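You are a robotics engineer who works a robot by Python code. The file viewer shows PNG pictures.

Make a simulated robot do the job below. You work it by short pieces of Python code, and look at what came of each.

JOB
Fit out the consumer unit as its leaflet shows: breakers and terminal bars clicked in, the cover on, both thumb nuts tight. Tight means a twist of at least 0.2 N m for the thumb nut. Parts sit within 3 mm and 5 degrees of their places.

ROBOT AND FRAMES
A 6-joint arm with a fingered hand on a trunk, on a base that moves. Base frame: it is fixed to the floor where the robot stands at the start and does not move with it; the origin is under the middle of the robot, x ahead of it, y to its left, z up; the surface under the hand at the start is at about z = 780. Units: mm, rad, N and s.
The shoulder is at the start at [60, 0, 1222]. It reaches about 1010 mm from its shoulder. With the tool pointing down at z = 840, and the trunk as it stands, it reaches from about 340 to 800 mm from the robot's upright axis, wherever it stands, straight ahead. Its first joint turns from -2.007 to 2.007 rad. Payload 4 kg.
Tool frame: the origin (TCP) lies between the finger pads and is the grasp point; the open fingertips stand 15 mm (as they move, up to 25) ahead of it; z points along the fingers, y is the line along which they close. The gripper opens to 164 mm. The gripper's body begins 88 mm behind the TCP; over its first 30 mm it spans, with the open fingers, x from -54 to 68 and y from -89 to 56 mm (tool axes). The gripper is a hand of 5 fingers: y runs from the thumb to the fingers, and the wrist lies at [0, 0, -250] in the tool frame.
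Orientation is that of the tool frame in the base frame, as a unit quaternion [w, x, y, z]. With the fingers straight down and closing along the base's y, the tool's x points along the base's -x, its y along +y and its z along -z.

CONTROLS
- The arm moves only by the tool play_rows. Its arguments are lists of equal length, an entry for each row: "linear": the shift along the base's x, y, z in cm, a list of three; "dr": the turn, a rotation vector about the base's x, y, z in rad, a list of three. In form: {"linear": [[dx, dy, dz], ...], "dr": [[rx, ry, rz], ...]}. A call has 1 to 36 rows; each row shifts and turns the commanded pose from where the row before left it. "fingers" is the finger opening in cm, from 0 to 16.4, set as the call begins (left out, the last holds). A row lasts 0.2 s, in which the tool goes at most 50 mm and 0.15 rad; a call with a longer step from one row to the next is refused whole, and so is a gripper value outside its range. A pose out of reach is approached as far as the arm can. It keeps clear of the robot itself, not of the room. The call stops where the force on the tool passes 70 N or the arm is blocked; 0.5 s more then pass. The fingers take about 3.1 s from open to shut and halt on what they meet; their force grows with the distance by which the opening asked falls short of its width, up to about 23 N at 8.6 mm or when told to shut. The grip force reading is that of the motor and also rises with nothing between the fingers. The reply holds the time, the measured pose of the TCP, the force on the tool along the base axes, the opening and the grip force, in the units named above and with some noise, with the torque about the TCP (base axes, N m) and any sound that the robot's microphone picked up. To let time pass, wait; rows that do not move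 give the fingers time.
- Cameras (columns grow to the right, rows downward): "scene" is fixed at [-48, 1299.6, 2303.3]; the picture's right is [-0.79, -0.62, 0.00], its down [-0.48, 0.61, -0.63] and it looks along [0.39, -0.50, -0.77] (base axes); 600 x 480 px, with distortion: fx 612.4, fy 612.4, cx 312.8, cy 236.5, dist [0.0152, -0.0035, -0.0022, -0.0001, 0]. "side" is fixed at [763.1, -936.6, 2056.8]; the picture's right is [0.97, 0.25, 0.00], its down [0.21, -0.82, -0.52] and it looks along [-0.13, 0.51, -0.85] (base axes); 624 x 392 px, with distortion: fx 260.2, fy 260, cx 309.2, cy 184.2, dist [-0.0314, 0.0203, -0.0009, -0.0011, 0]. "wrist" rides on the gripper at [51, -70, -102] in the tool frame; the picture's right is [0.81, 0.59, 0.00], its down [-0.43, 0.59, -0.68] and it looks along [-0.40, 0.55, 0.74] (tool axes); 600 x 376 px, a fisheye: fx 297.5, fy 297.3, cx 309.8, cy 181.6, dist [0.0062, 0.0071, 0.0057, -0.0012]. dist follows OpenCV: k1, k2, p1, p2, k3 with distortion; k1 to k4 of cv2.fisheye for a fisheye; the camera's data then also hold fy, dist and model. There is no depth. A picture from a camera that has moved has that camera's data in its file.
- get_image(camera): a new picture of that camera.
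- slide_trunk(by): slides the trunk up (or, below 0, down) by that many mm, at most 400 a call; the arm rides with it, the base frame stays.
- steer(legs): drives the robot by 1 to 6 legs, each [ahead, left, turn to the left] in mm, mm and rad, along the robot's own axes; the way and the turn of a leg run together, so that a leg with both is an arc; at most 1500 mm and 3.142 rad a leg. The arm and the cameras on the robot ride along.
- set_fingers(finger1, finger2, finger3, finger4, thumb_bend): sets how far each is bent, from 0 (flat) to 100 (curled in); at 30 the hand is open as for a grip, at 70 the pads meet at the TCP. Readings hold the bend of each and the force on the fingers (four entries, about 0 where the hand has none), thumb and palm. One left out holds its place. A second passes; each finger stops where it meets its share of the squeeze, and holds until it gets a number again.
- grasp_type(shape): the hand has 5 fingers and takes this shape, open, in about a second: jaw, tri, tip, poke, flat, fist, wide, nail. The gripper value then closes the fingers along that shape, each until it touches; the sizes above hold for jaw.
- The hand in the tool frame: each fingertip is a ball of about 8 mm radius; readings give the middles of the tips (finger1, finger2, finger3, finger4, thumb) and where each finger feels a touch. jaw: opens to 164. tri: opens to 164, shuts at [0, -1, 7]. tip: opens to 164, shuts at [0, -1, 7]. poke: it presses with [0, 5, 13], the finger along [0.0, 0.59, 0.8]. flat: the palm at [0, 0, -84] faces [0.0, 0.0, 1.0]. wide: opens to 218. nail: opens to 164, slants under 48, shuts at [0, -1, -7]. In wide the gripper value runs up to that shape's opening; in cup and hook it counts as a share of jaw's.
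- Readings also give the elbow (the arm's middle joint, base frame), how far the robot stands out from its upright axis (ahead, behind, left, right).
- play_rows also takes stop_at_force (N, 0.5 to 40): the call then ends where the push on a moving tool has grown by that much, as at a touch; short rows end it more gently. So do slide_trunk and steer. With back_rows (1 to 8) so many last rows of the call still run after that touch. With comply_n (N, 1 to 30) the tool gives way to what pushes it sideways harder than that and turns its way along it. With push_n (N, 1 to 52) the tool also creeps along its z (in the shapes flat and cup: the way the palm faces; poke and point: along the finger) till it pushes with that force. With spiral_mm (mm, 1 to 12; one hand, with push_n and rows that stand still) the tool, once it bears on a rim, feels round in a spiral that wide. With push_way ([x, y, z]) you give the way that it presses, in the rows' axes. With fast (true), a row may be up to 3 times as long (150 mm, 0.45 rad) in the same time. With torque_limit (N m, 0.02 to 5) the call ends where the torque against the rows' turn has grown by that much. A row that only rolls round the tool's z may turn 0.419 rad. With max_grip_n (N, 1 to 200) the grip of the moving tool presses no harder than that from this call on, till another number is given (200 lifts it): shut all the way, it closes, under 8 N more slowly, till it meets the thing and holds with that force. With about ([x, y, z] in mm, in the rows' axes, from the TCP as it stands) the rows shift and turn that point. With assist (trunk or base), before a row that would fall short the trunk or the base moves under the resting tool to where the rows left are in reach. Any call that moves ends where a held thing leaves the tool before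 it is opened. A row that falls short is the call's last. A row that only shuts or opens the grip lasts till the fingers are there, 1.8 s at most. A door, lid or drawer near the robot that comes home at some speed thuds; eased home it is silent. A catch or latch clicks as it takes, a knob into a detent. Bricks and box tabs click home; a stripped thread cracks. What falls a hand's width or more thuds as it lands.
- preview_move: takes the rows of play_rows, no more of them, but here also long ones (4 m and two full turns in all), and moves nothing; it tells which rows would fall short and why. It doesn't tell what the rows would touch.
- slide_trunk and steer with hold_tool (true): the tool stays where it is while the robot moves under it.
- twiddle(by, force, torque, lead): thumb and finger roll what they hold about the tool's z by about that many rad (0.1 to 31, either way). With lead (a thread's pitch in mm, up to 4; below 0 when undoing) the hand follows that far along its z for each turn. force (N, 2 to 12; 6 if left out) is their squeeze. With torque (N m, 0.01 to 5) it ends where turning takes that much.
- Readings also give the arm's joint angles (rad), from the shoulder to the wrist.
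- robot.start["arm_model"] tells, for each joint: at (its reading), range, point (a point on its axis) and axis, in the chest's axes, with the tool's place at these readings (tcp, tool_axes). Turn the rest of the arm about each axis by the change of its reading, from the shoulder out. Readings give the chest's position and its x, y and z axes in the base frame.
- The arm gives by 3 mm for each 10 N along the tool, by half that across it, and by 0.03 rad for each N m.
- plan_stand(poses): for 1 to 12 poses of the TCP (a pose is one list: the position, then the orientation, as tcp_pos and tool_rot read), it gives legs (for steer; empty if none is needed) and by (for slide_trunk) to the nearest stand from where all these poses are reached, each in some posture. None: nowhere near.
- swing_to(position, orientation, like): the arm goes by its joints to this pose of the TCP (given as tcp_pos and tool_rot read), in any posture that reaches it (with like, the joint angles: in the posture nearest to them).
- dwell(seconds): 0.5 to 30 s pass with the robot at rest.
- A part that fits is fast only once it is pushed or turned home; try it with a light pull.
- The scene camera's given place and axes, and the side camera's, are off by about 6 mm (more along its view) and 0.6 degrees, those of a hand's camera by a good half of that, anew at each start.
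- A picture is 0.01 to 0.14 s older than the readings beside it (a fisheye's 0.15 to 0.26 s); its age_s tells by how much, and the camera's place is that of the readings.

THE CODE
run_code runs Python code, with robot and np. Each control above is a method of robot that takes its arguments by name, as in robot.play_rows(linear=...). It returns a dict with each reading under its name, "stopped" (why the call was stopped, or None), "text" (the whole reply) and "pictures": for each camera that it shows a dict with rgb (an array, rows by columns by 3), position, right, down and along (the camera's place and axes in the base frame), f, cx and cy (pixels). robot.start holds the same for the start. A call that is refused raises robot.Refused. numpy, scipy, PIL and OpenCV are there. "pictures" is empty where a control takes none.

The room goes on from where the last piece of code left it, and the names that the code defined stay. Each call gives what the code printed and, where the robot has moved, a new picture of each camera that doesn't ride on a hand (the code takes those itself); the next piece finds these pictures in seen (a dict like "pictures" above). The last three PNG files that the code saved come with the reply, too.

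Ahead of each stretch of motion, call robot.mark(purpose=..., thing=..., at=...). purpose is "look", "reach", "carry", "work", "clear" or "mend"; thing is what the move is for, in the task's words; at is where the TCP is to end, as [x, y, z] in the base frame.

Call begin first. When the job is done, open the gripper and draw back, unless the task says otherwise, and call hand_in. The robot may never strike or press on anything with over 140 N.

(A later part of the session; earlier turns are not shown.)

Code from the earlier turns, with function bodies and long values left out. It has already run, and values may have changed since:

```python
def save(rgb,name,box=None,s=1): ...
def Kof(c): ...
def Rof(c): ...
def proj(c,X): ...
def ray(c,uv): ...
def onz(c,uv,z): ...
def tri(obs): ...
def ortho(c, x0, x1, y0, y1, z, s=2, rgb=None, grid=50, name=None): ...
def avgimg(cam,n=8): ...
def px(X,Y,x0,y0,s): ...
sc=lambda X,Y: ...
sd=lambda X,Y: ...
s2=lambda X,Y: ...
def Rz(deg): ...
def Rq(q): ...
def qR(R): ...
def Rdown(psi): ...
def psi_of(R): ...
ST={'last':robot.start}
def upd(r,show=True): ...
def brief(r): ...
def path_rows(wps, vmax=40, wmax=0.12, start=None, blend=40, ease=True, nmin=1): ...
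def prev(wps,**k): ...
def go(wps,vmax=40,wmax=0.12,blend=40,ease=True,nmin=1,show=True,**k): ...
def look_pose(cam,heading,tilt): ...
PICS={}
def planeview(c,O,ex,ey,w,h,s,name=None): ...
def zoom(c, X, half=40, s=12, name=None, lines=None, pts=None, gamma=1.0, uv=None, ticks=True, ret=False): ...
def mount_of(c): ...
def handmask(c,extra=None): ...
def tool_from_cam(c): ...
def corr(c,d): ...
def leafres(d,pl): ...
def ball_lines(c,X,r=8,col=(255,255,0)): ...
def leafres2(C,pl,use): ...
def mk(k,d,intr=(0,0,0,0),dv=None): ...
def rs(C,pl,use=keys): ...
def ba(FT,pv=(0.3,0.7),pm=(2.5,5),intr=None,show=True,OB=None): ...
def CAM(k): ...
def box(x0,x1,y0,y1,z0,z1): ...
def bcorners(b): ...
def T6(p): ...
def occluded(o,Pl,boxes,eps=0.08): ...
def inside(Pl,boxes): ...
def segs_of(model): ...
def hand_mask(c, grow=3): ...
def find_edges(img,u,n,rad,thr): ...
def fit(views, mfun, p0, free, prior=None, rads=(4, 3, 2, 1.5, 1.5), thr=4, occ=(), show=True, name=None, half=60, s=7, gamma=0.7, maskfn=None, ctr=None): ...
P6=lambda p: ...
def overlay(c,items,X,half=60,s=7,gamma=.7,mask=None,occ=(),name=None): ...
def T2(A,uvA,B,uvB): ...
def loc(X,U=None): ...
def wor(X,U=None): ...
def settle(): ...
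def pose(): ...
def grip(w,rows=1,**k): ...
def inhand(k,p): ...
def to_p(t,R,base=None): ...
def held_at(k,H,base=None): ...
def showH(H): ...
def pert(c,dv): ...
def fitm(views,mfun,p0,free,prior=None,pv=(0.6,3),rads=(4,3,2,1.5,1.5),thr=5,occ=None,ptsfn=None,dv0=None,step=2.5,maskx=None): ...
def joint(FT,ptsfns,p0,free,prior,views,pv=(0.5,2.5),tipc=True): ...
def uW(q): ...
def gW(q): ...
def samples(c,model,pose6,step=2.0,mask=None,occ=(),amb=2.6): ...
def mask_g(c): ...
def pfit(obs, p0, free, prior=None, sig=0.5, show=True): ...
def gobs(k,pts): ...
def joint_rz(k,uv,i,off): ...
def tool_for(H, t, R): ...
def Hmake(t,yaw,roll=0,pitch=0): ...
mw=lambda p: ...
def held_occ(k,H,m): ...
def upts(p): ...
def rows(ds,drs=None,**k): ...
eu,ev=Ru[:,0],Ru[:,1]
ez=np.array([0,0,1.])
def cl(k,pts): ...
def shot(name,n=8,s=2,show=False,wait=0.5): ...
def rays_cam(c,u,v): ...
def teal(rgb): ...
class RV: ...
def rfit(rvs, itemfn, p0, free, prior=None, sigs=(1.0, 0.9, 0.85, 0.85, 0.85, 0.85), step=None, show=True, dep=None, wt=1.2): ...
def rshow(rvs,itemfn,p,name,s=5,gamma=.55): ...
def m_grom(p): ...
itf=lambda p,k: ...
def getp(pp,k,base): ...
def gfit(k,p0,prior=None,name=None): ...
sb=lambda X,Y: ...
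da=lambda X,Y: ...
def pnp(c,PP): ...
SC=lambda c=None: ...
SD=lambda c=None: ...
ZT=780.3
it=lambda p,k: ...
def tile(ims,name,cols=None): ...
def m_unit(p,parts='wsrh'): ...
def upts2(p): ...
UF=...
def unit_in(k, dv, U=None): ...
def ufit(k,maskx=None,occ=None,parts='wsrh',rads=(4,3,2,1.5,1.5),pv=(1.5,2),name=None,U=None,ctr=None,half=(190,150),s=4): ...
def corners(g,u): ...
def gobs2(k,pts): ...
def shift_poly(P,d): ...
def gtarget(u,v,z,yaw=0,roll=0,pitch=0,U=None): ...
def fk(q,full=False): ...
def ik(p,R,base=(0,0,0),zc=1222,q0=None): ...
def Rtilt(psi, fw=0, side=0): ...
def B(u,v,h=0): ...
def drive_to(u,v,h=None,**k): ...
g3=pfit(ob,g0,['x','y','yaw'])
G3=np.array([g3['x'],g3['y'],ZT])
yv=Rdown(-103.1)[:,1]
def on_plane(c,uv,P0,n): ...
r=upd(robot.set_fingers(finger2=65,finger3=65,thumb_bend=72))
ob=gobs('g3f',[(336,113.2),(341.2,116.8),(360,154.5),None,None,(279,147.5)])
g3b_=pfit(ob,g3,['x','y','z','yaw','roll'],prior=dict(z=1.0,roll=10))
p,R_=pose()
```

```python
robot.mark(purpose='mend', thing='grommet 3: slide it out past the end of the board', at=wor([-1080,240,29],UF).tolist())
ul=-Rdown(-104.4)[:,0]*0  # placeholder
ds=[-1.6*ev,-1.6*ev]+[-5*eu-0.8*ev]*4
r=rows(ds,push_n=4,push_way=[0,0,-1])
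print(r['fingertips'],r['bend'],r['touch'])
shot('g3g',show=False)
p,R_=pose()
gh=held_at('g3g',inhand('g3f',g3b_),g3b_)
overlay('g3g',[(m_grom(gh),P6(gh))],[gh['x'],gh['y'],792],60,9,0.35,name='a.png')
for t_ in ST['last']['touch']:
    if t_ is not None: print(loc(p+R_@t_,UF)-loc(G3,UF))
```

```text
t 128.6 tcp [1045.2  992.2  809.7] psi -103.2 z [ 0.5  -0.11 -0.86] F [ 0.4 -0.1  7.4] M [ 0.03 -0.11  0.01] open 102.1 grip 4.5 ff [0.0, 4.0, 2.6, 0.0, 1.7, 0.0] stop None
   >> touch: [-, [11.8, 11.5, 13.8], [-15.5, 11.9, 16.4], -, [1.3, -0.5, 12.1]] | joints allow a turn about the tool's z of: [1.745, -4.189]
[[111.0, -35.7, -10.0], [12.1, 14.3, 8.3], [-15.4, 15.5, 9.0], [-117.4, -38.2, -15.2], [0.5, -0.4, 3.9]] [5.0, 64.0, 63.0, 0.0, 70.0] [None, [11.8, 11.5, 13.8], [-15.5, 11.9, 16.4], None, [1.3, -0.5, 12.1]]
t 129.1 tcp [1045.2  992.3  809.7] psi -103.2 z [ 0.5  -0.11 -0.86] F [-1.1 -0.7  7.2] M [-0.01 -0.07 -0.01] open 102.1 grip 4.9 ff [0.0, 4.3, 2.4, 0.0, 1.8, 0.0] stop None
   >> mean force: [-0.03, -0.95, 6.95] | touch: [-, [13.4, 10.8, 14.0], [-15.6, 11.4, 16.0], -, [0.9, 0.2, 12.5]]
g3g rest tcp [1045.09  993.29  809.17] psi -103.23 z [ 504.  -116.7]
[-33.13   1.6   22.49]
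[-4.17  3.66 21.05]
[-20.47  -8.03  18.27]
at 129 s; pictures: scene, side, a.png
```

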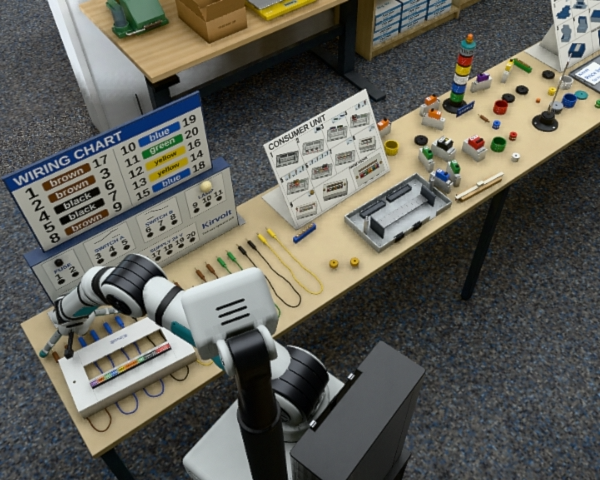

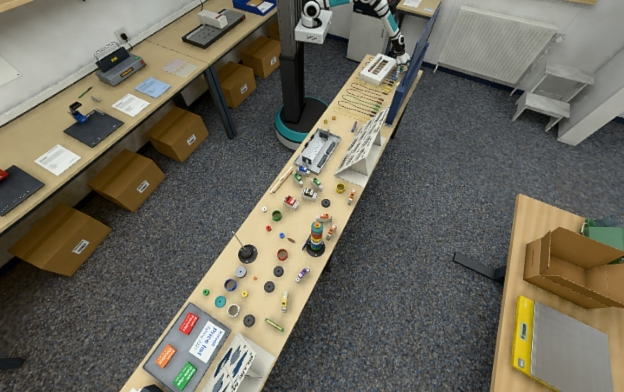

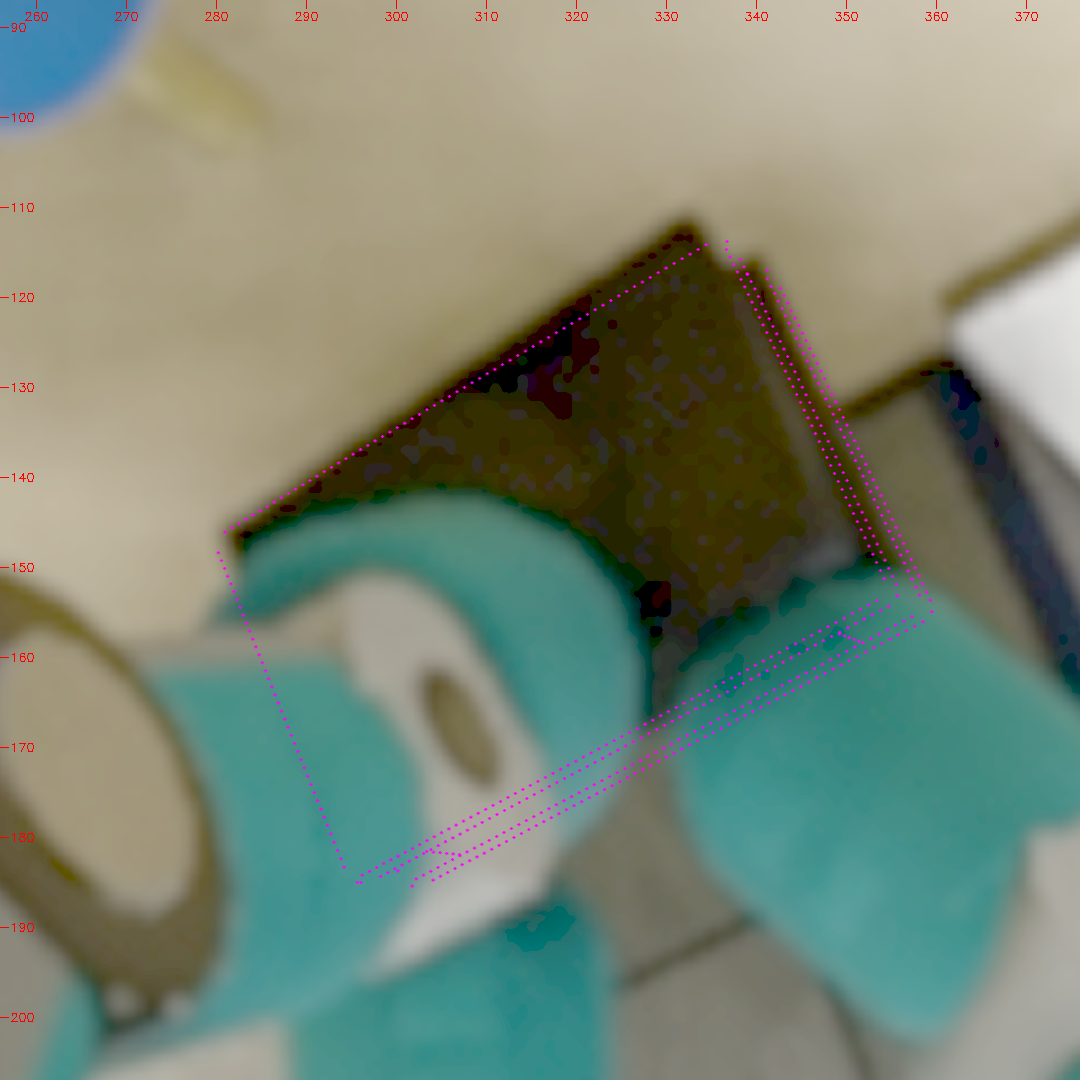

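```python
ob=gobs('g3g',[(332.3,110.5),(340,115.3),(356.3,151),None,None,(281.5,145.5)])
g3c_=pfit(ob,gh,['x','y','z','yaw','roll'],prior=dict(z=1.0,roll=10))
print(loc([g3c_['x'],g3c_['y'],g3c_['z']],UF))
c=CAM('g3f')
for nm,uv,z in [('pin',(250,120),785),('pin',(320,74),785),('pin',(406,22),785),('body',(228,110),786),('body',(305,60),786),('brk',(390,104),783),('brk',(426,84),783),('brk',(439,125),783)]:
    print(nm,loc(onz(c,uv,z),UF).round(1))
c=CAM('g3b'); print(loc(onz(c,(484,67),ZT),UF),loc(onz(c,(477,0),ZT),UF))
```

```text
pfit x=1059.53(0.91) y=992.27(0.60) z=781.07(0.66) yaw=82.24(0.93) roll=-5.35(1.78) res [0.3, -0.6, -0.3, -0.4, -0.1, 0.9, 0.2, 0.1]
[-1016.62   257.24     1.26]
pin [-986.9  219.1    5.2]
pin [-1023.8   219.6     5.2]
pin [-1063.7   218.9     5.2]
body [-987.1  204.6    6.2]
body [-1023.8   206.9     6.2]
brk [-1040.4   274.6     3.2]
brk [-1063.4   274.2     3.2]
brk [-1064.    339.3     3.2]
[-1137.29   352.47     0.49] [-1137.66   269.45     0.49]
at 129 s; pictures: none, as the robot has not moved
```

```python
ds=[-4*eu+0.3*ev]+[-7*eu-0.5*ev]*8+[-4*eu,-2*eu]
r=rows(ds,push_n=4,push_way=[0,0,-1])
print(r['fingertips'],r['bend'],r['touch'])
shot('g3h',show=True)
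p,R_=pose()
gh=held_at('g3h',inhand('g3g',g3c_),g3c_)
overlay('g3h',[(m_grom(gh),P6(gh))],[gh['x'],gh['y'],792],60,9,0.35,name='a.png')
for t_ in ST['last']['touch']:
    if t_ is not None: print(loc(p+R_@t_,UF))
```

```text
t 130.5 tcp [1047.4 1013.7  809. ] psi -103.2 z [ 0.5  -0.11 -0.86] F [0.2 0.  1.4] M [ 0.02 -0.07 -0.05] open 101.3 grip 1.8 ff [0.1, 2.5, 0.7, 0.1, 0.8, 0.0] stop stopped in row 5: the held thing left the tool; the commanded pose is now the measured one
   >> touch: [-, [11.1, 12.3, 15.3], [-12.6, 9.9, 12.2], -, [1.0, -0.1, 10.4]] | joints allow a turn about the tool's z of: [1.745, -4.189] | stopped in row 5: the held thing left the tool; the commanded pose is now the measured one
[[111.0, -35.7, -10.0], [10.8, 15.0, 7.0], [-12.6, 15.5, 6.9], [-117.4, -38.2, -15.2], [-0.1, -3.6, 5.0]] [5.0, 64.0, 64.0, 0.0, 71.0] [None, [11.1, 12.3, 15.3], [-12.6, 9.9, 12.2], None, [1.0, -0.1, 10.4]]
t 131.1 tcp [1048.1 1013.2  810.3] psi -103.2 z [ 0.5  -0.11 -0.86] F [0.2 0.6 2.8] M [ 0.02 -0.01  0.  ] open 101.1 grip 2.9 ff [0.0, 2.9, 0.0, 0.0, 2.6, 0.0] stop None
   >> mean force: [0.45, -0.32, 2.77] | touch: [-, [13.0, 9.9, 13.8], -, -, [3.2, -3.0, 10.3]]
g3h rest tcp [1047.87 1013.12  808.93] psi -103.17 z [ 502.4 -115.7]
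[-1047.27   256.17    22.42]
[-1037.24   243.5     18.76]
at 131 s; pictures: scene, side, g3h.png, a.png
```

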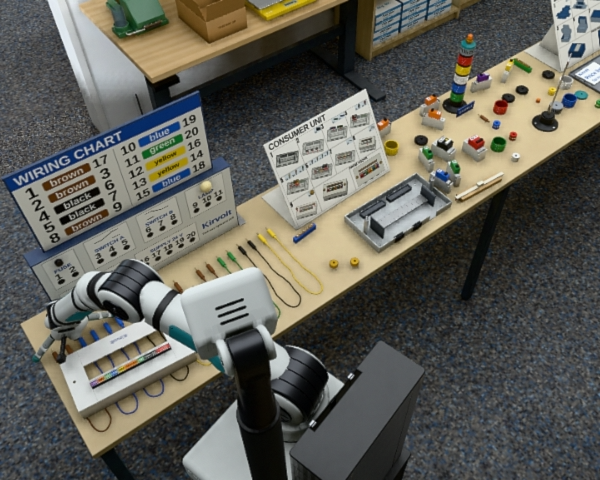

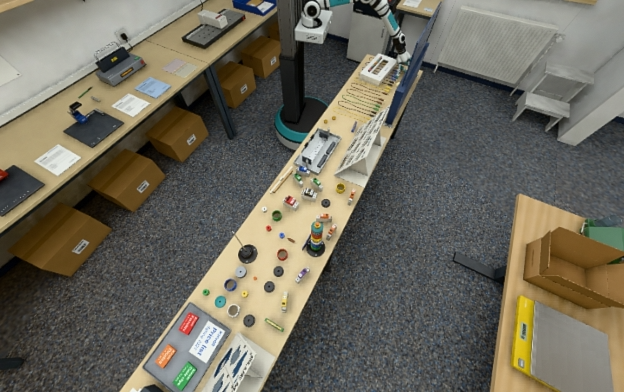

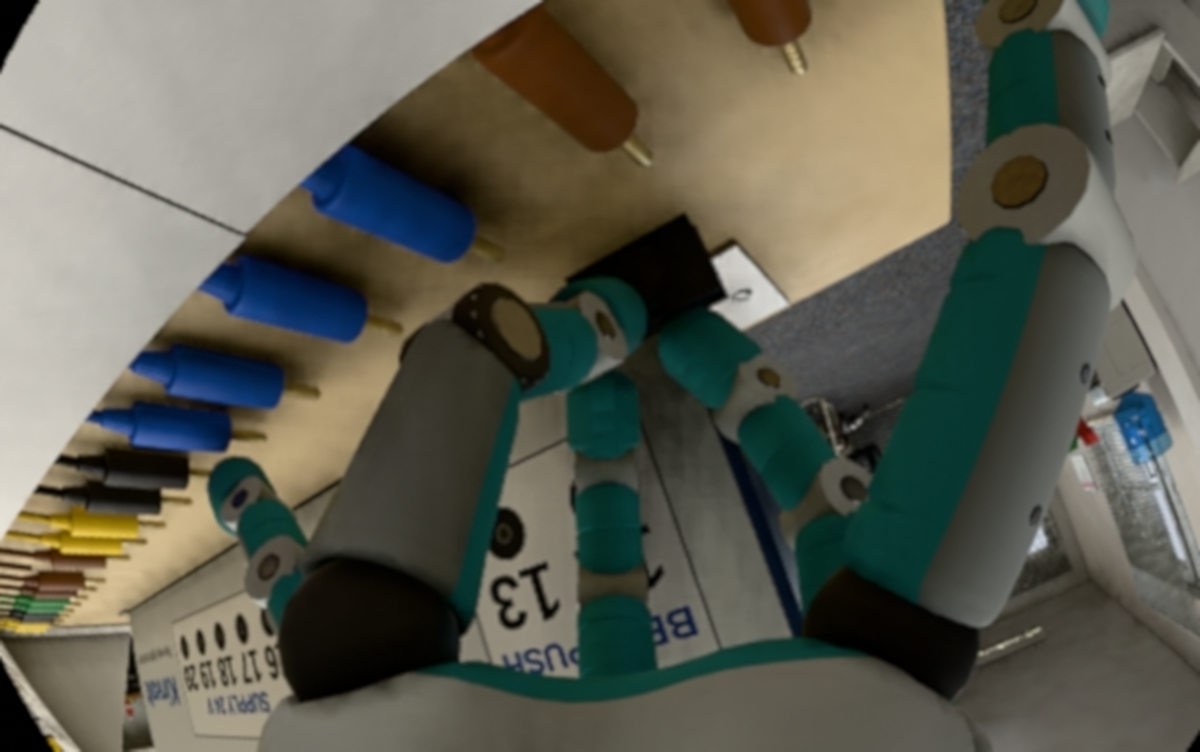

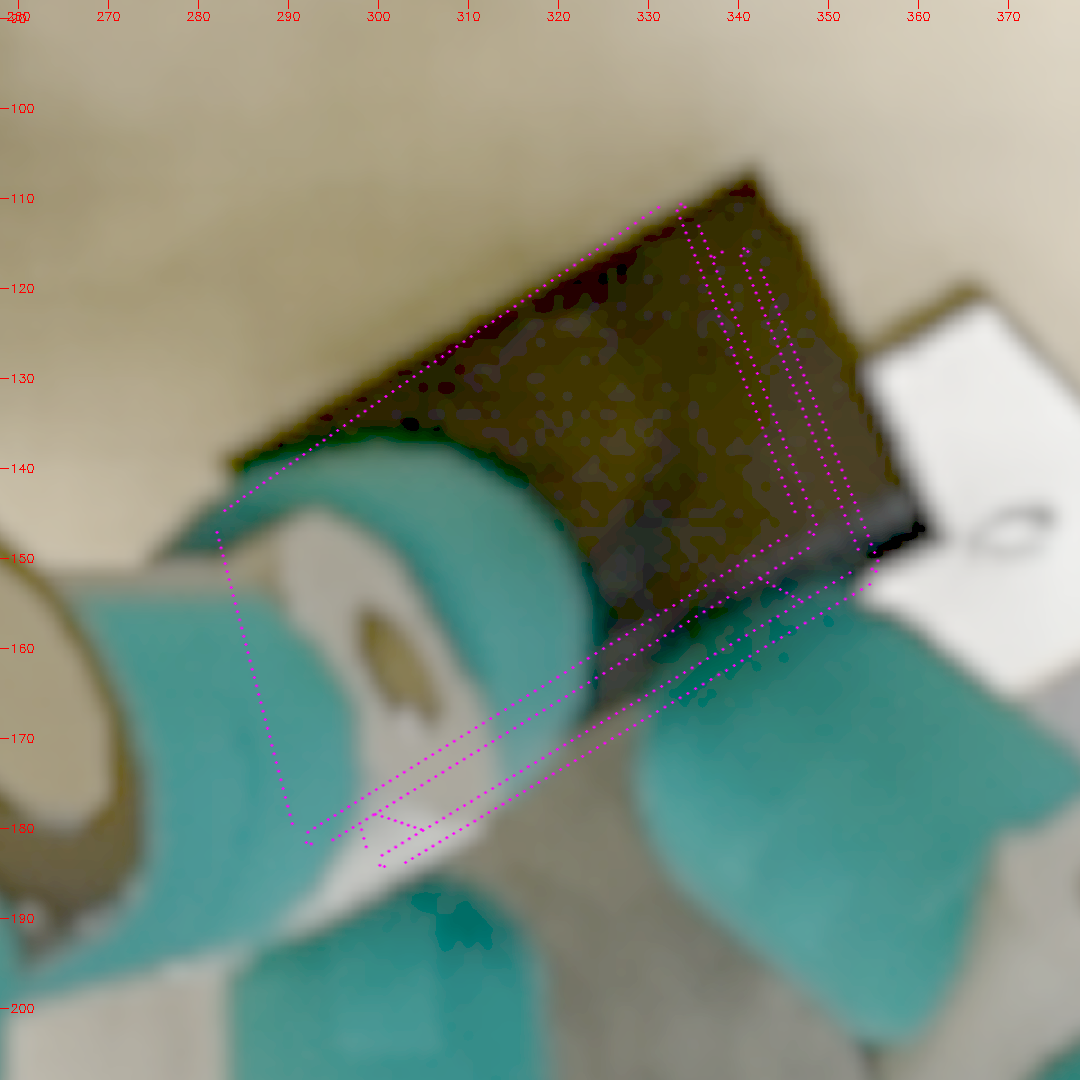

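```python
ob=gobs('g3h',[(341.8,105.8),(346.5,113),(362.5,147.5),None,None,(282.5,139.3)])
g3d_=pfit(ob,gh,['x','y','z','yaw','roll'],prior=dict(z=1.0,roll=10))
print(loc([g3d_['x'],g3d_['y'],g3d_['z']],UF)); print(loc(pose()[0],UF))
p,R_=pose()
for t_ in ST['last']['fingertips']: print(loc(p+R_@t_,UF))
```

```text
pfit x=1060.73(0.86) y=1016.87(0.51) z=781.45(0.64) yaw=72.72(0.93) roll=-11.78(1.90) res [-0.4, -0.2, 0.3, -0.1, -0.3, 0.8, 0.4, -0.6]
[-1040.76   252.36     1.65]
[-1033.97   240.82    29.12]
[-1144.29   202.99    19.46]
[-1045.25   255.8     30.46]
[-1021.48   257.57    31.92]
[-915.83  202.47   22.27]
[-1033.43   238.13    21.78]
at 131 s; pictures: none, as the robot has not moved
```

```python
ds=[-1.0*ez-1*eu,-3*eu]+[-5*eu-0.2*ev]*7+[-3*eu]
r=rows(ds)
print(r['fingertips'],r['bend'],r['touch'])
shot('g3i',show=True)
p,R_=pose()
g3d_.update(roll=0,z=ZT)
gh=held_at('g3i',inhand('g3h',g3d_),g3d_)
overlay('g3i',[(m_grom(gh),P6(gh))],[gh['x'],gh['y'],792],60,9,0.35,name='a.png')
print(loc(p,UF))
for t_ in ST['last']['touch']:
    if t_ is not None: print(loc(p+R_@t_,UF))
```

```text
t 133.6 tcp [1057.8 1054.3  809.4] psi -103.0 z [ 0.5  -0.12 -0.86] F [-0.3 -1.2  4.1] M [ 0.02 -0.03  0.02] open 101.0 grip 4.8 ff [0.0, 3.0, 3.4, 0.0, 2.7, 0.0] stop None
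   >> touch: [-, [9.8, 10.3, 13.3], [-11.2, 7.0, 12.2], -, [2.0, -5.0, 11.9]] | joints allow a turn about the tool's z of: [1.745, -4.189]
[[111.0, -35.7, -10.0], [8.8, 13.9, 6.4], [-8.7, 10.9, 5.1], [-117.4, -38.2, -15.2], [0.7, -5.0, 4.1]] [5.0, 66.0, 68.0, 0.0, 69.0] [None, [9.8, 10.3, 13.3], [-11.2, 7.0, 12.2], None, [2.0, -5.0, 11.9]]
t 134.1 tcp [1056.3 1053.4  808. ] psi -103.0 z [ 0.5  -0.12 -0.86] F [-1.3  0.   2.9] M [-0.02 -0.06  0.01] open 101.5 grip 1.9 ff [0.0, 2.6, 0.7, 0.0, 1.1, 0.1] stop None
   >> mean force: [-0.09, -0.27, 3.33] | touch: [-, [12.4, 11.7, 13.3], [-10.8, 10.9, 12.2], -, [2.3, -2.2, 10.9]]
g3i rest tcp [1057.26 1054.46  807.91] psi -103.08 z [ 500.3 -117. ]
[-1076.34   239.78    28.11]
[-1089.06   256.41    22.7 ]
[-1065.84   255.6     23.25]
[-1078.71   243.45    17.62]
at 134 s; pictures: scene, side, g3i.png, a.png
```

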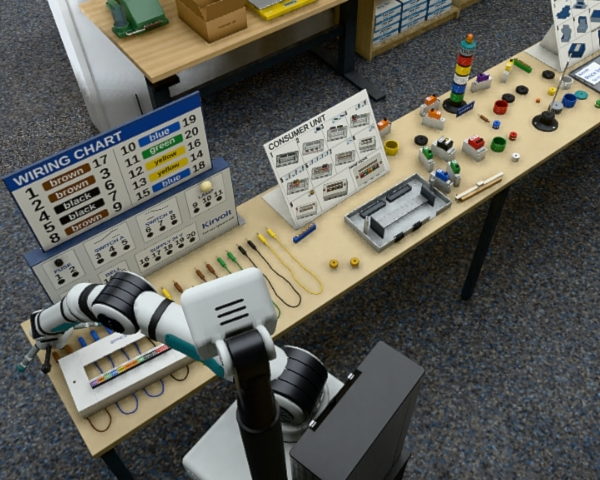

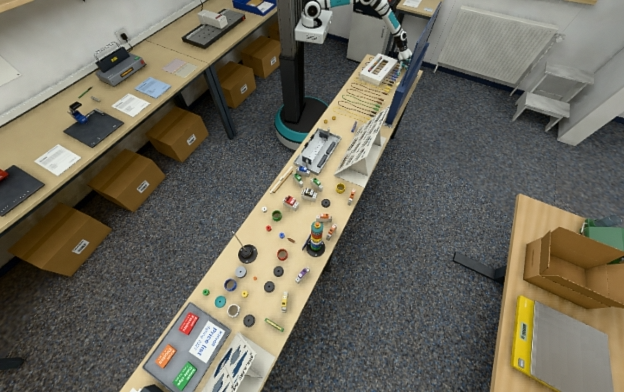

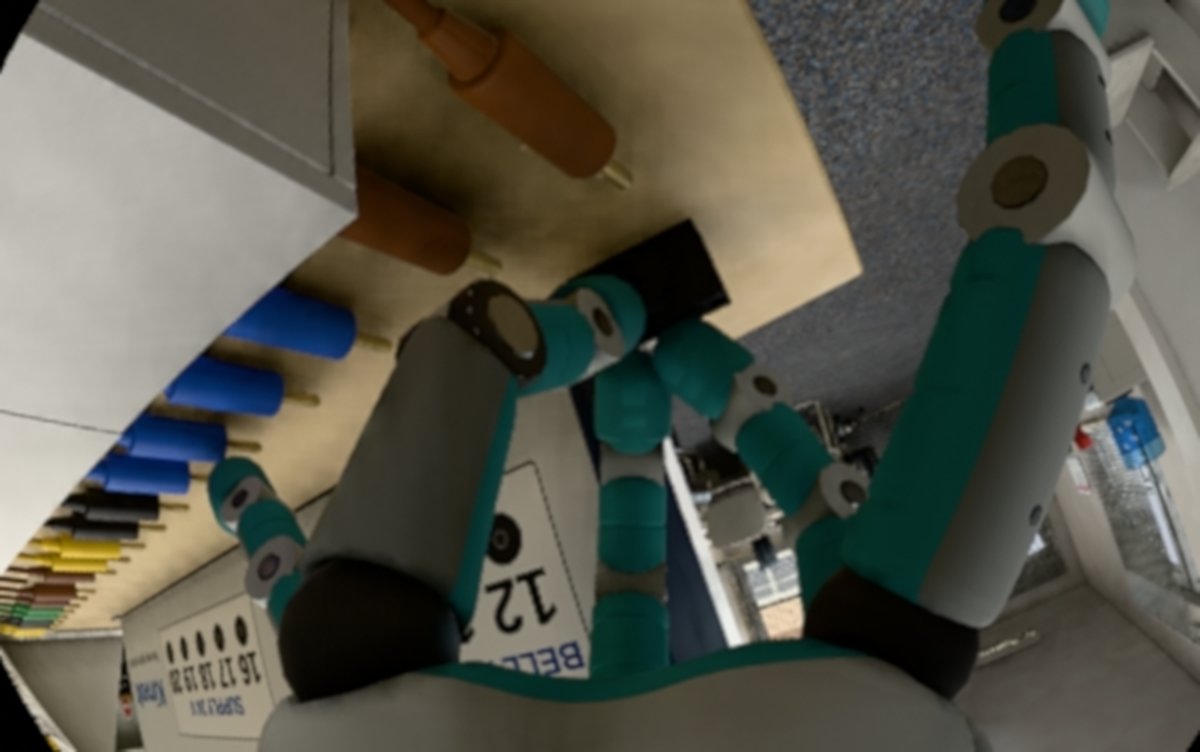

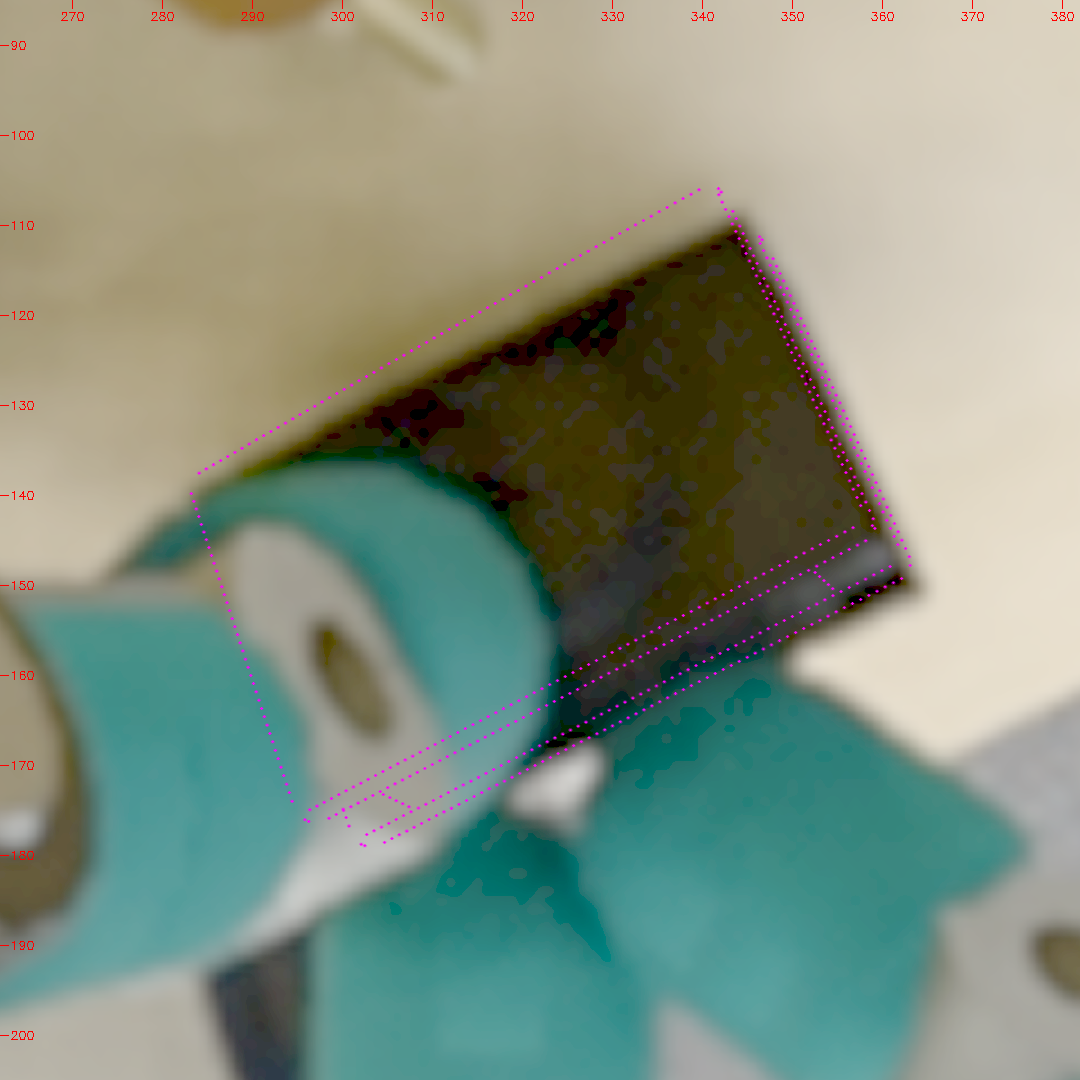

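```python
ob=gobs('g3i',[(344.3,108.7),None,(365,151),None,None,None])
g3e_=dict(gh); 
ob2=lambda p: ob(p)
g3e_=pfit(ob,gh,['x','y','yaw'],prior=dict(yaw=3))
G3=np.array([g3e_['x'],g3e_['y'],ZT]); print(loc(G3,UF))
robot.mark(purpose='reach', thing='grommet 3', at=(G3+[0,0,22]).tolist())
r=rows([[0,0,3],[0,0,4]],fingers=3.6)
psi=-109; Rt=Rtilt(psi,9); yv=Rdown(psi)[:,1]
tg=G3-0.5*yv+[0,0,40]
r=go([(tg,Rt)],vmax=8,wmax=0.1,stop_at_force=4)
shot('g3j',show=True)
overlay('g3j',[(m_grom(g3e_),P6(g3e_))],G3+[0,0,10],50,10,0.45,name='a.png')
```

```text
pfit x=1073.35(0.67) y=1056.93(0.31) yaw=70.41(1.83) res [-0.3, -0.1, 0.3, 0.2]
[-1082.69   254.78     0.49]
t 135.0 tcp [1056.5 1054.2  813.6] psi -103.1 z [ 0.5  -0.12 -0.86] F [0.2 0.  1.1] M [-0.03  0.03 -0.01] open 24.8 grip 0.0 ff [0.0, 0.1, 0.0, 0.1, 0.0, 0.1] stop None
   >> joints allow a turn about the tool's z of: [1.745, -4.189]
t 136.3 tcp [1061.8 1052.8  816.3] psi -105.3 z [ 0.41 -0.11 -0.91] F [-0.1  0.5 -0.1] M [ 0.01 -0.04 -0.02] open 36.6 grip 0.1 ff [0.0, 0.1, 0.3, 0.0, 0.0, 0.0] stop stopped in row 4: the force on the tool changed by as much as was asked; the commanded pose now lies on the row's line, as far along as the tool got
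   >> touch: [-, -, [-35.3, 53.7, -35.2], -, -] | joints allow a turn about the tool's z of: [2.094, -3.84] | stopped in row 4: the force on the tool changed by as much as was asked; the commanded pose now lies on the row's line, as far along as the tool got
t 136.9 tcp [1061.5 1053.2  816.5] psi -105.0 z [ 0.4  -0.11 -0.91] F [0.1 0.2 0. ] M [-0.02  0.   -0.02] open 36.4 grip 0.1 ff [0.0, 0.1, 0.0, 0.0, 0.0, 0.1] stop None
   >> mean force: [0.46, 0.21, -0.14]
g3j rest tcp [1060.92 1053.64  814.36] psi -105.17 z [ 400.8 -106.3]
at 137 s; pictures: scene, side, g3j.png, a.png
```

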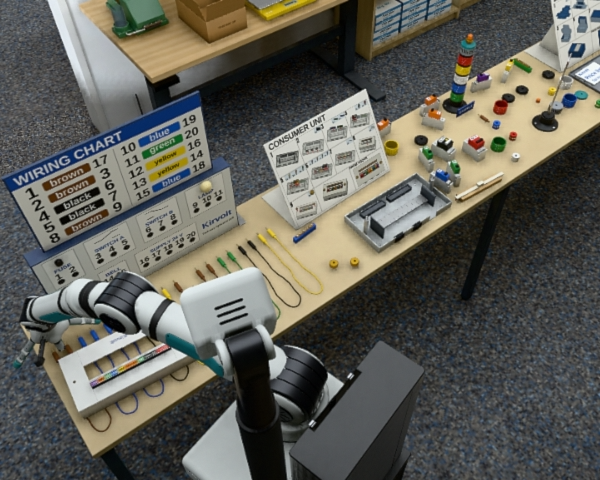

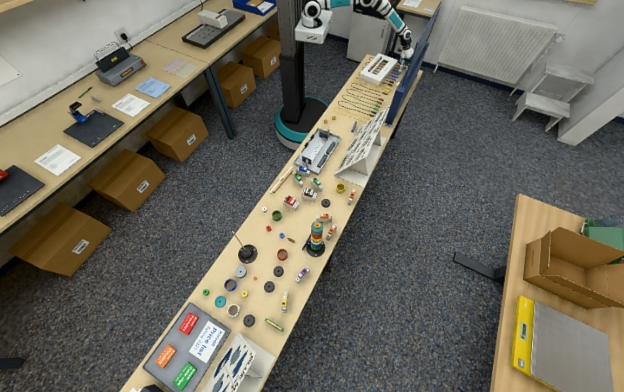

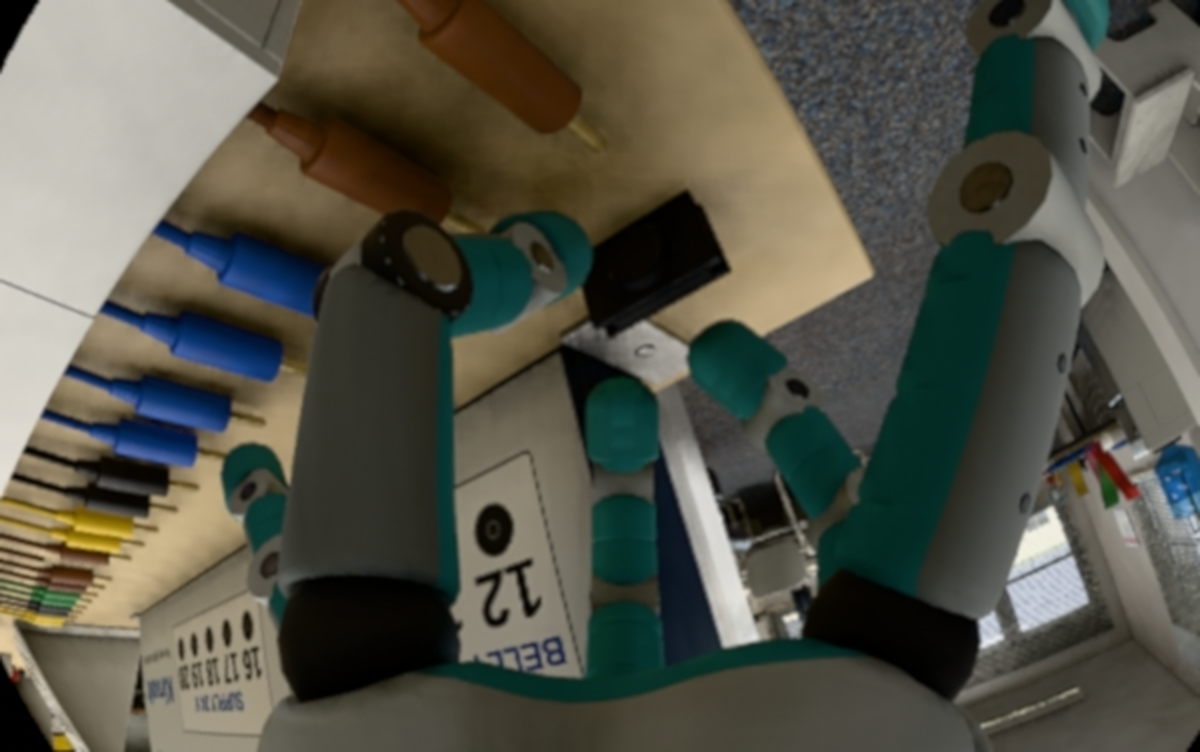

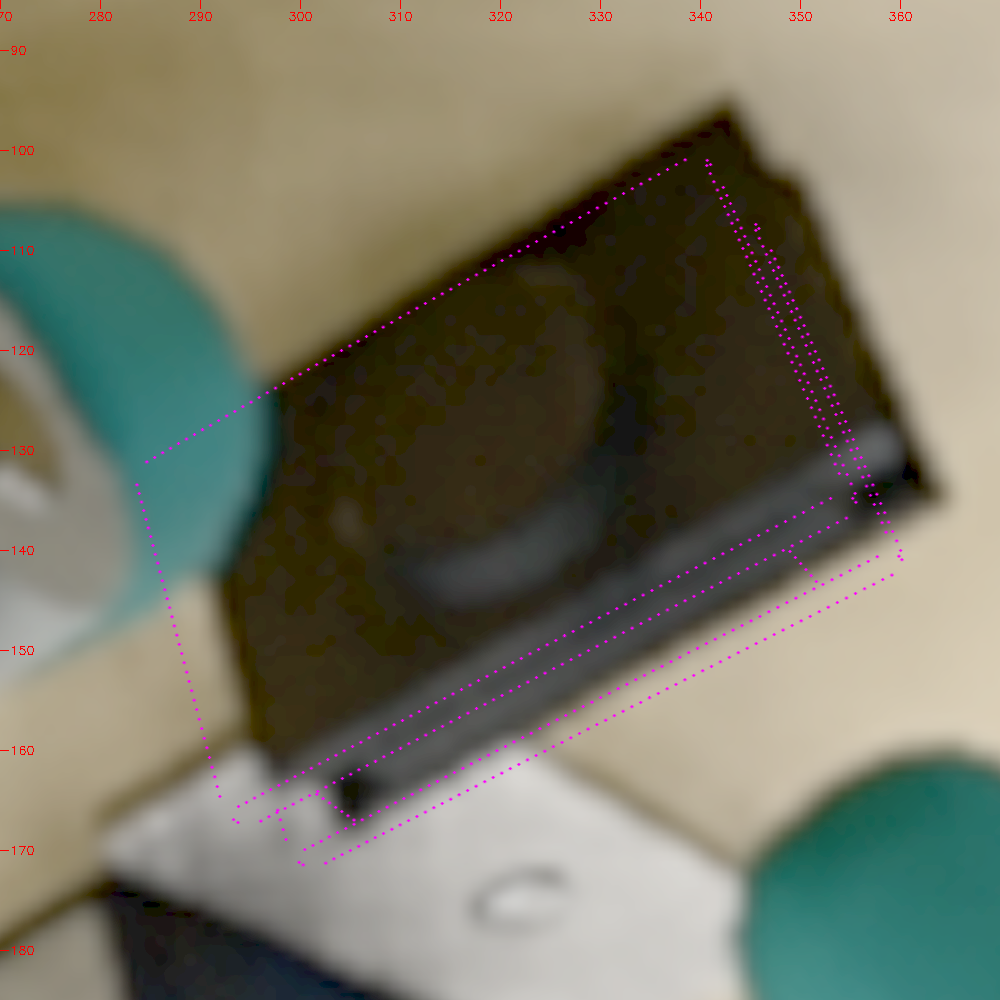

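```python
ob=gobs('g3j',[(343.3,93.8),(349,101.5),(364.8,135),(296.5,163.5),(304.5,169),None])
g3f_=pfit(ob,g3e_,['x','y','yaw']); pfit(ob,g3e_,['x','y','yaw','z'])
G3=np.array([g3f_['x'],g3f_['y'],ZT]); print(loc(G3,UF)); p,R_=pose(); print(loc(p,UF))
print(loc(p+R_@[-35.3,53.7,-35.2],UF))
```

```text
pfit x=1072.45(0.19) y=1060.82(0.16) yaw=73.00(0.59) res [-0.3, 0.6, -0.6, -0.7, 0.2, 1.1, -0.3, -0.7, 1.0, -0.7]
pfit x=1071.64(0.60) y=1061.35(0.40) yaw=73.03(0.58) z=779.94(0.49) res [-0.2, 0.3, -0.5, -0.8, 0.5, 1.2, -0.6, -0.4, 0.8, -0.3]
[-1086.24   252.95     0.49]
[-1076.45   243.53    34.55]
[-1040.5    277.23    88.78]
at 137 s; pictures: none, as the robot has not moved
```

```python
psi=-106; Rt=Rtilt(psi,12); yv=Rdown(psi)[:,1]
tg=G3-0.3*yv+[0,0,22.5]
r=go([(G3-7*yv+[0,0,35],Rtilt(-105,21)),(tg+[0,0,8],Rt),(tg,Rt)],vmax=7,wmax=0.08,blend=6,stop_at_force=4,fingers=3.0)
shot('g3k',show=False)
overlay('g3k',[(m_grom(g3f_),P6(g3f_))],G3+[0,0,10],50,10,0.45,name='a.png')
showH(inhand('g3k',g3f_))
```

```text
t 139.3 tcp [1073.  1061.4  805.7] psi -105.8 z [ 0.2  -0.06 -0.98] F [0.3 0.9 0.6] M [ 0.01 -0.02  0.  ] open 27.8 grip 0.1 ff [0.0, 0.0, 0.0, 0.0, 0.0, 0.1] stop None
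   >> joints allow a turn about the tool's z of: [2.443, -3.491]
t 139.8 tcp [1073.  1061.4  805.4] psi -105.8 z [ 0.2  -0.06 -0.98] F [ 0.  -0.8  0. ] M [-0.03  0.04  0.01] open 27.8 grip 0.0 ff [0.1, 0.1, 0.0, 0.0, 0.0, 0.1] stop None
   >> mean force: [0.21, -0.17, 0.24]
g3k rest tcp [1072.62 1061.63  803.32] psi -105.64 z [198.6 -57.9]
in hand t [-0.77 -4.92 23.57] rot(deg) [178.67  12.04   0.14]
at 140 s; pictures: scene, side, a.png
```

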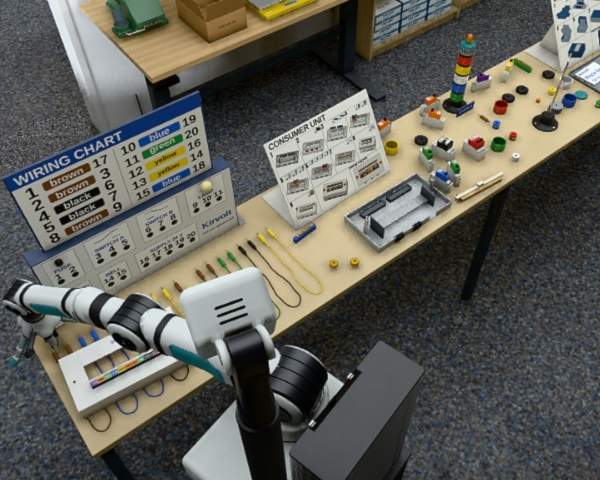

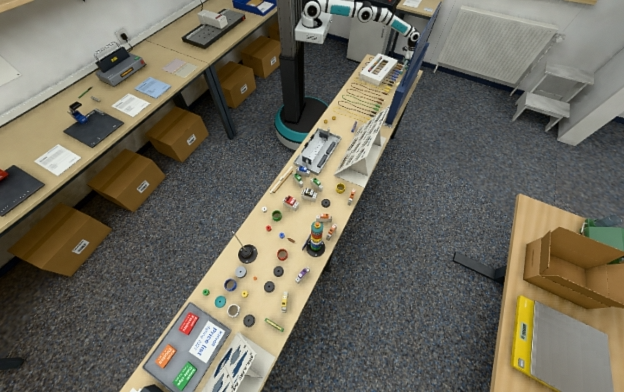

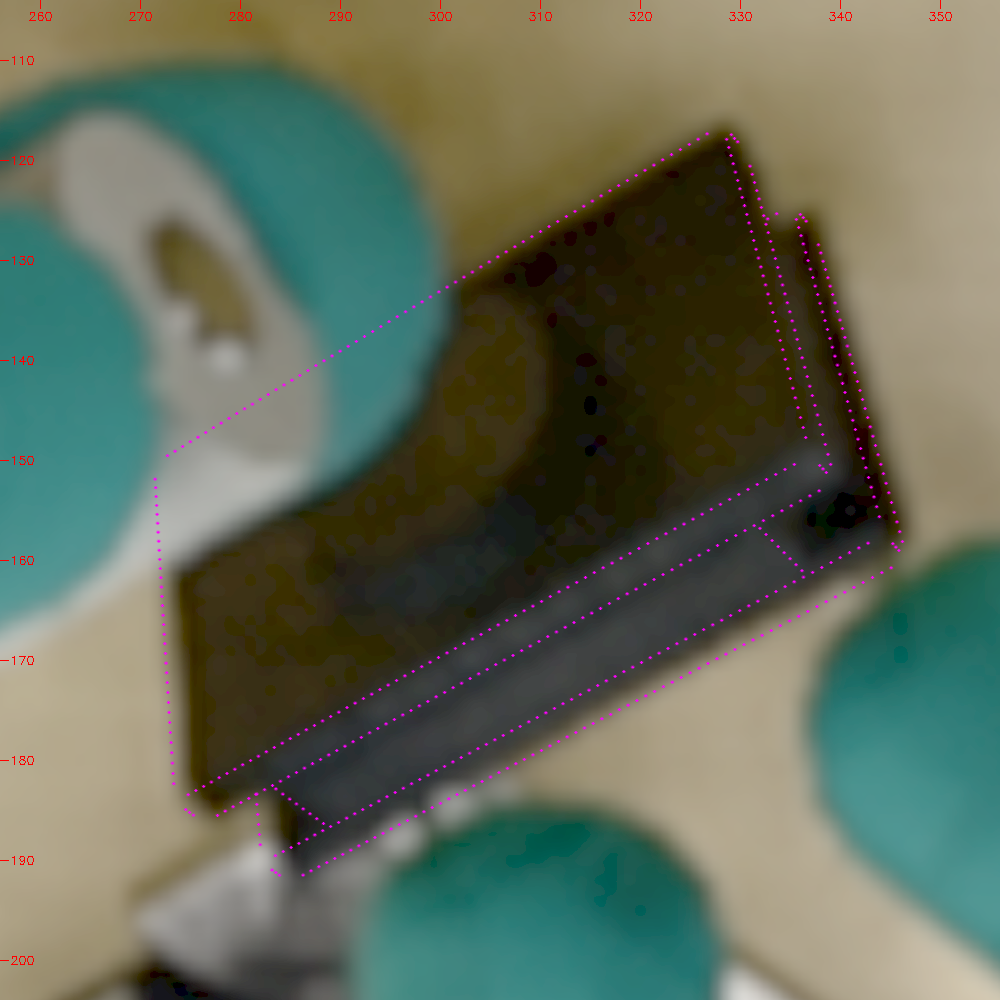

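```python
rows([-1.6*ez,-1.6*ez])
r=grip(0)
print(r['fingertips'])
shot('g3l',show=False)
overlay('g3l',[(m_grom(g3f_),P6(g3f_))],G3+[0,0,10],50,10,0.45,name='a.png')
```

```text
t 140.6 tcp [1071.9 1061.   799.4] psi -105.8 z [ 0.2  -0.06 -0.98] F [-0.3  0.2  0. ] M [ 0.03 -0.01  0.01] open 27.8 grip 0.1 ff [0.0, 0.0, 0.1, 0.0, 0.0, 0.0] stop None
   >> joints allow a turn about the tool's z of: [2.443, -3.491]
t 141.7 tcp [1072.2 1061.   799.5] psi -105.8 z [ 0.2  -0.06 -0.98] F [ 0.6 -0.9  0.2] M [-0.02  0.03  0.06] open 13.2 grip 15.7 ff [0.1, 8.2, 9.7, 0.0, 15.0, 0.0] stop None
   >> mean force: [-0.16, 0.24, 0.38] | touch: [-, [7.1, 6.8, 5.1], [-4.6, 8.1, 7.0], -, [0.9, -8.7, 6.8]] | joints allow a turn about the tool's z of: [2.443, -3.491]
[[108.4, -34.8, -6.6], [8.7, 12.2, 6.1], [-7.3, 11.0, 5.9], [-109.1, -35.4, -8.3], [-0.1, -14.3, 6.8]]
t 142.2 tcp [1072.2 1061.   799.6] psi -105.8 z [ 0.2  -0.06 -0.98] F [-0.6  0.4  0.2] M [ 0.   -0.01  0.03] open 13.2 grip 16.4 ff [0.1, 7.9, 10.2, 0.0, 15.4, 0.0] stop None
   >> mean force: [0.15, 0.12, 0.1] | touch: [-, [6.6, 6.7, 5.6], [-5.2, 7.7, 6.9], -, [0.5, -9.5, 6.5]]
g3l rest tcp [1071.88 1059.75  799.72] psi -105.69 z [201.1 -58.3]
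at 142 s; pictures: scene, side, a.png
```

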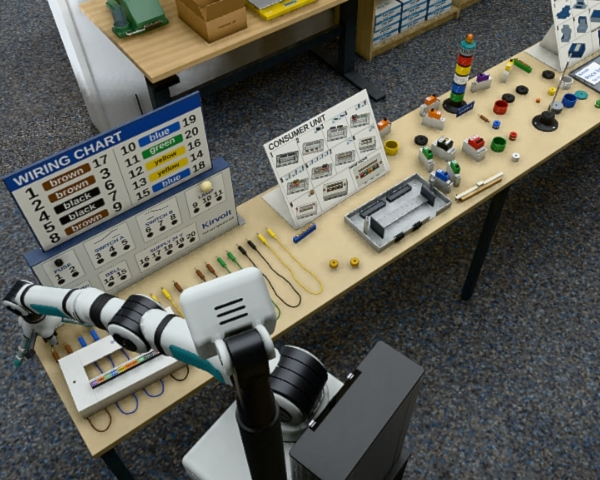

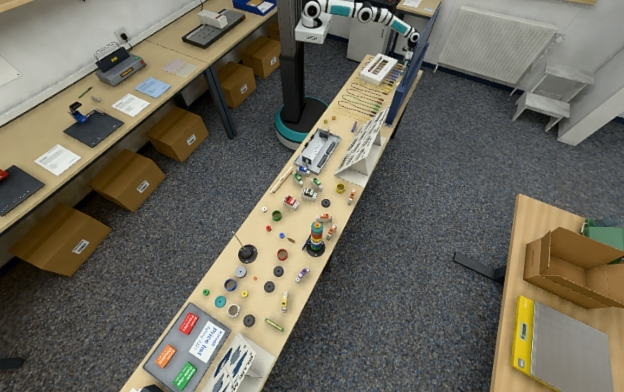

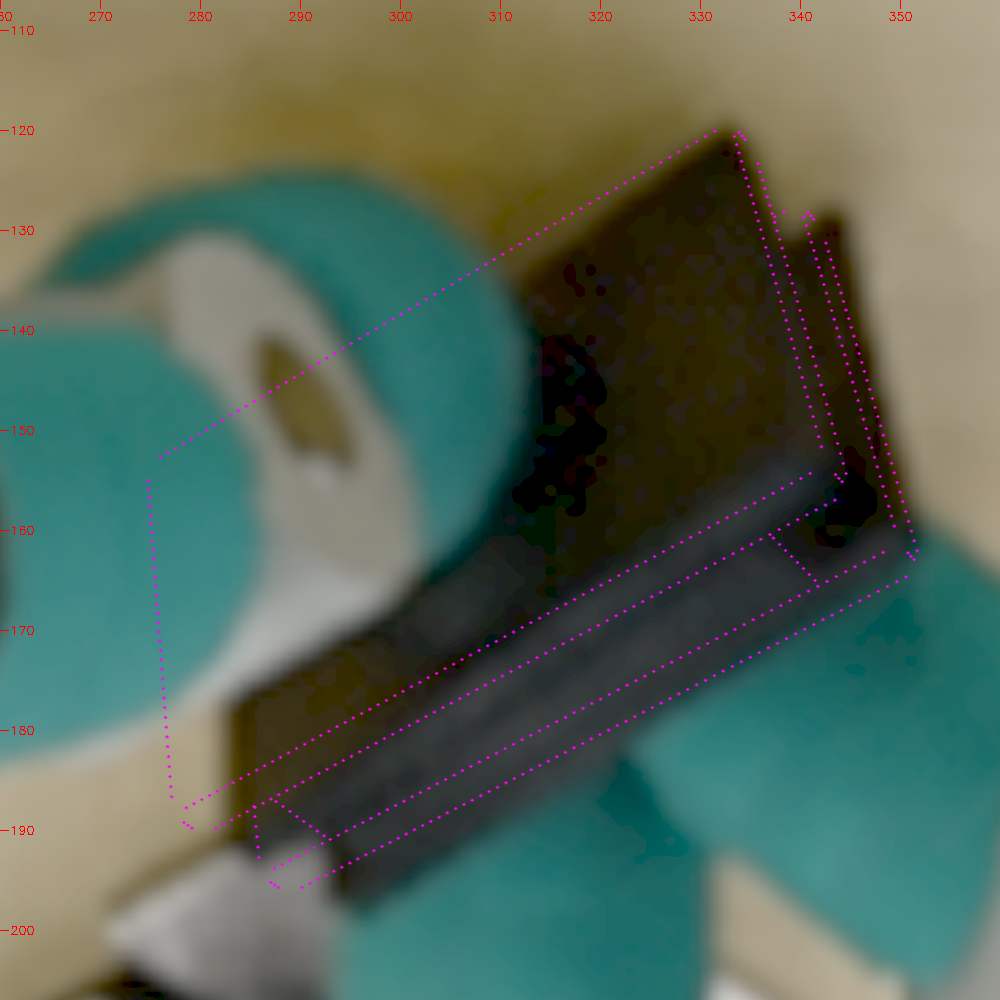

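```python
p,R_=pose()
robot.mark(purpose='carry', thing='grommet 3 to the right notch', at=wor([75,-83,56],UF).tolist())
bl=loc(list(ST['last']['robot x, y, heading'][:2])+[0],UF)
SB=np.array([-130,-560])
e=wor([75+bl[0]-SB[0],-83+bl[1]-SB[1],125],UF)
wps=[(p+[0,0,25]-4*ev,R_),(wor([-1080,190,100],UF),R_),(wor([-950,90,125],UF),Rtilt(-108,8)),(e,Rtilt(-111,5))]
prev(wps)
r=go(wps,vmax=45)
print(r['fingertips'])
shot('g3m',show=False,wait=0)
zoom(CAM('g3m'),None,50,10,'a.png',uv=(315,155),gamma=0.45)
```

```text
20 rows: every row is in reach
fingertips at the last pose, as now bent (base frame): [[663.0, 694.0, 904.0], [672.0, 592.0, 901.0], [666.0, 578.0, 901.0], [590.0, 507.0, 904.0], [645.0, 593.0, 898.0]]
t 146.8 tcp [657.8 587.8 904.8] psi -111.1 z [ 0.08 -0.03 -1.  ] F [-0.1  0.  -0.1] M [-0.01 -0.03 -0.01] open 12.8 grip 15.3 ff [0.1, 9.5, 9.8, 0.0, 17.6, 0.1] stop None
   >> touch: [-, [8.3, 6.7, 5.6], [-5.5, 7.2, 6.3], -, [0.7, -9.2, 7.2]] | joints allow a turn about the tool's z of: [3.491, -2.443]
[[99.6, -33.2, 0.7], [7.5, 10.7, 6.0], [-7.5, 11.2, 5.7], [-89.3, -28.8, 5.2], [-0.1, -14.3, 6.8]]
g3m rest tcp [655.69 588.67 905.35] psi -111.10 z [ 81.8 -28.4]
a.png origin (265, 105) scale 10
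at 147 s; pictures: scene, side, a.png
```

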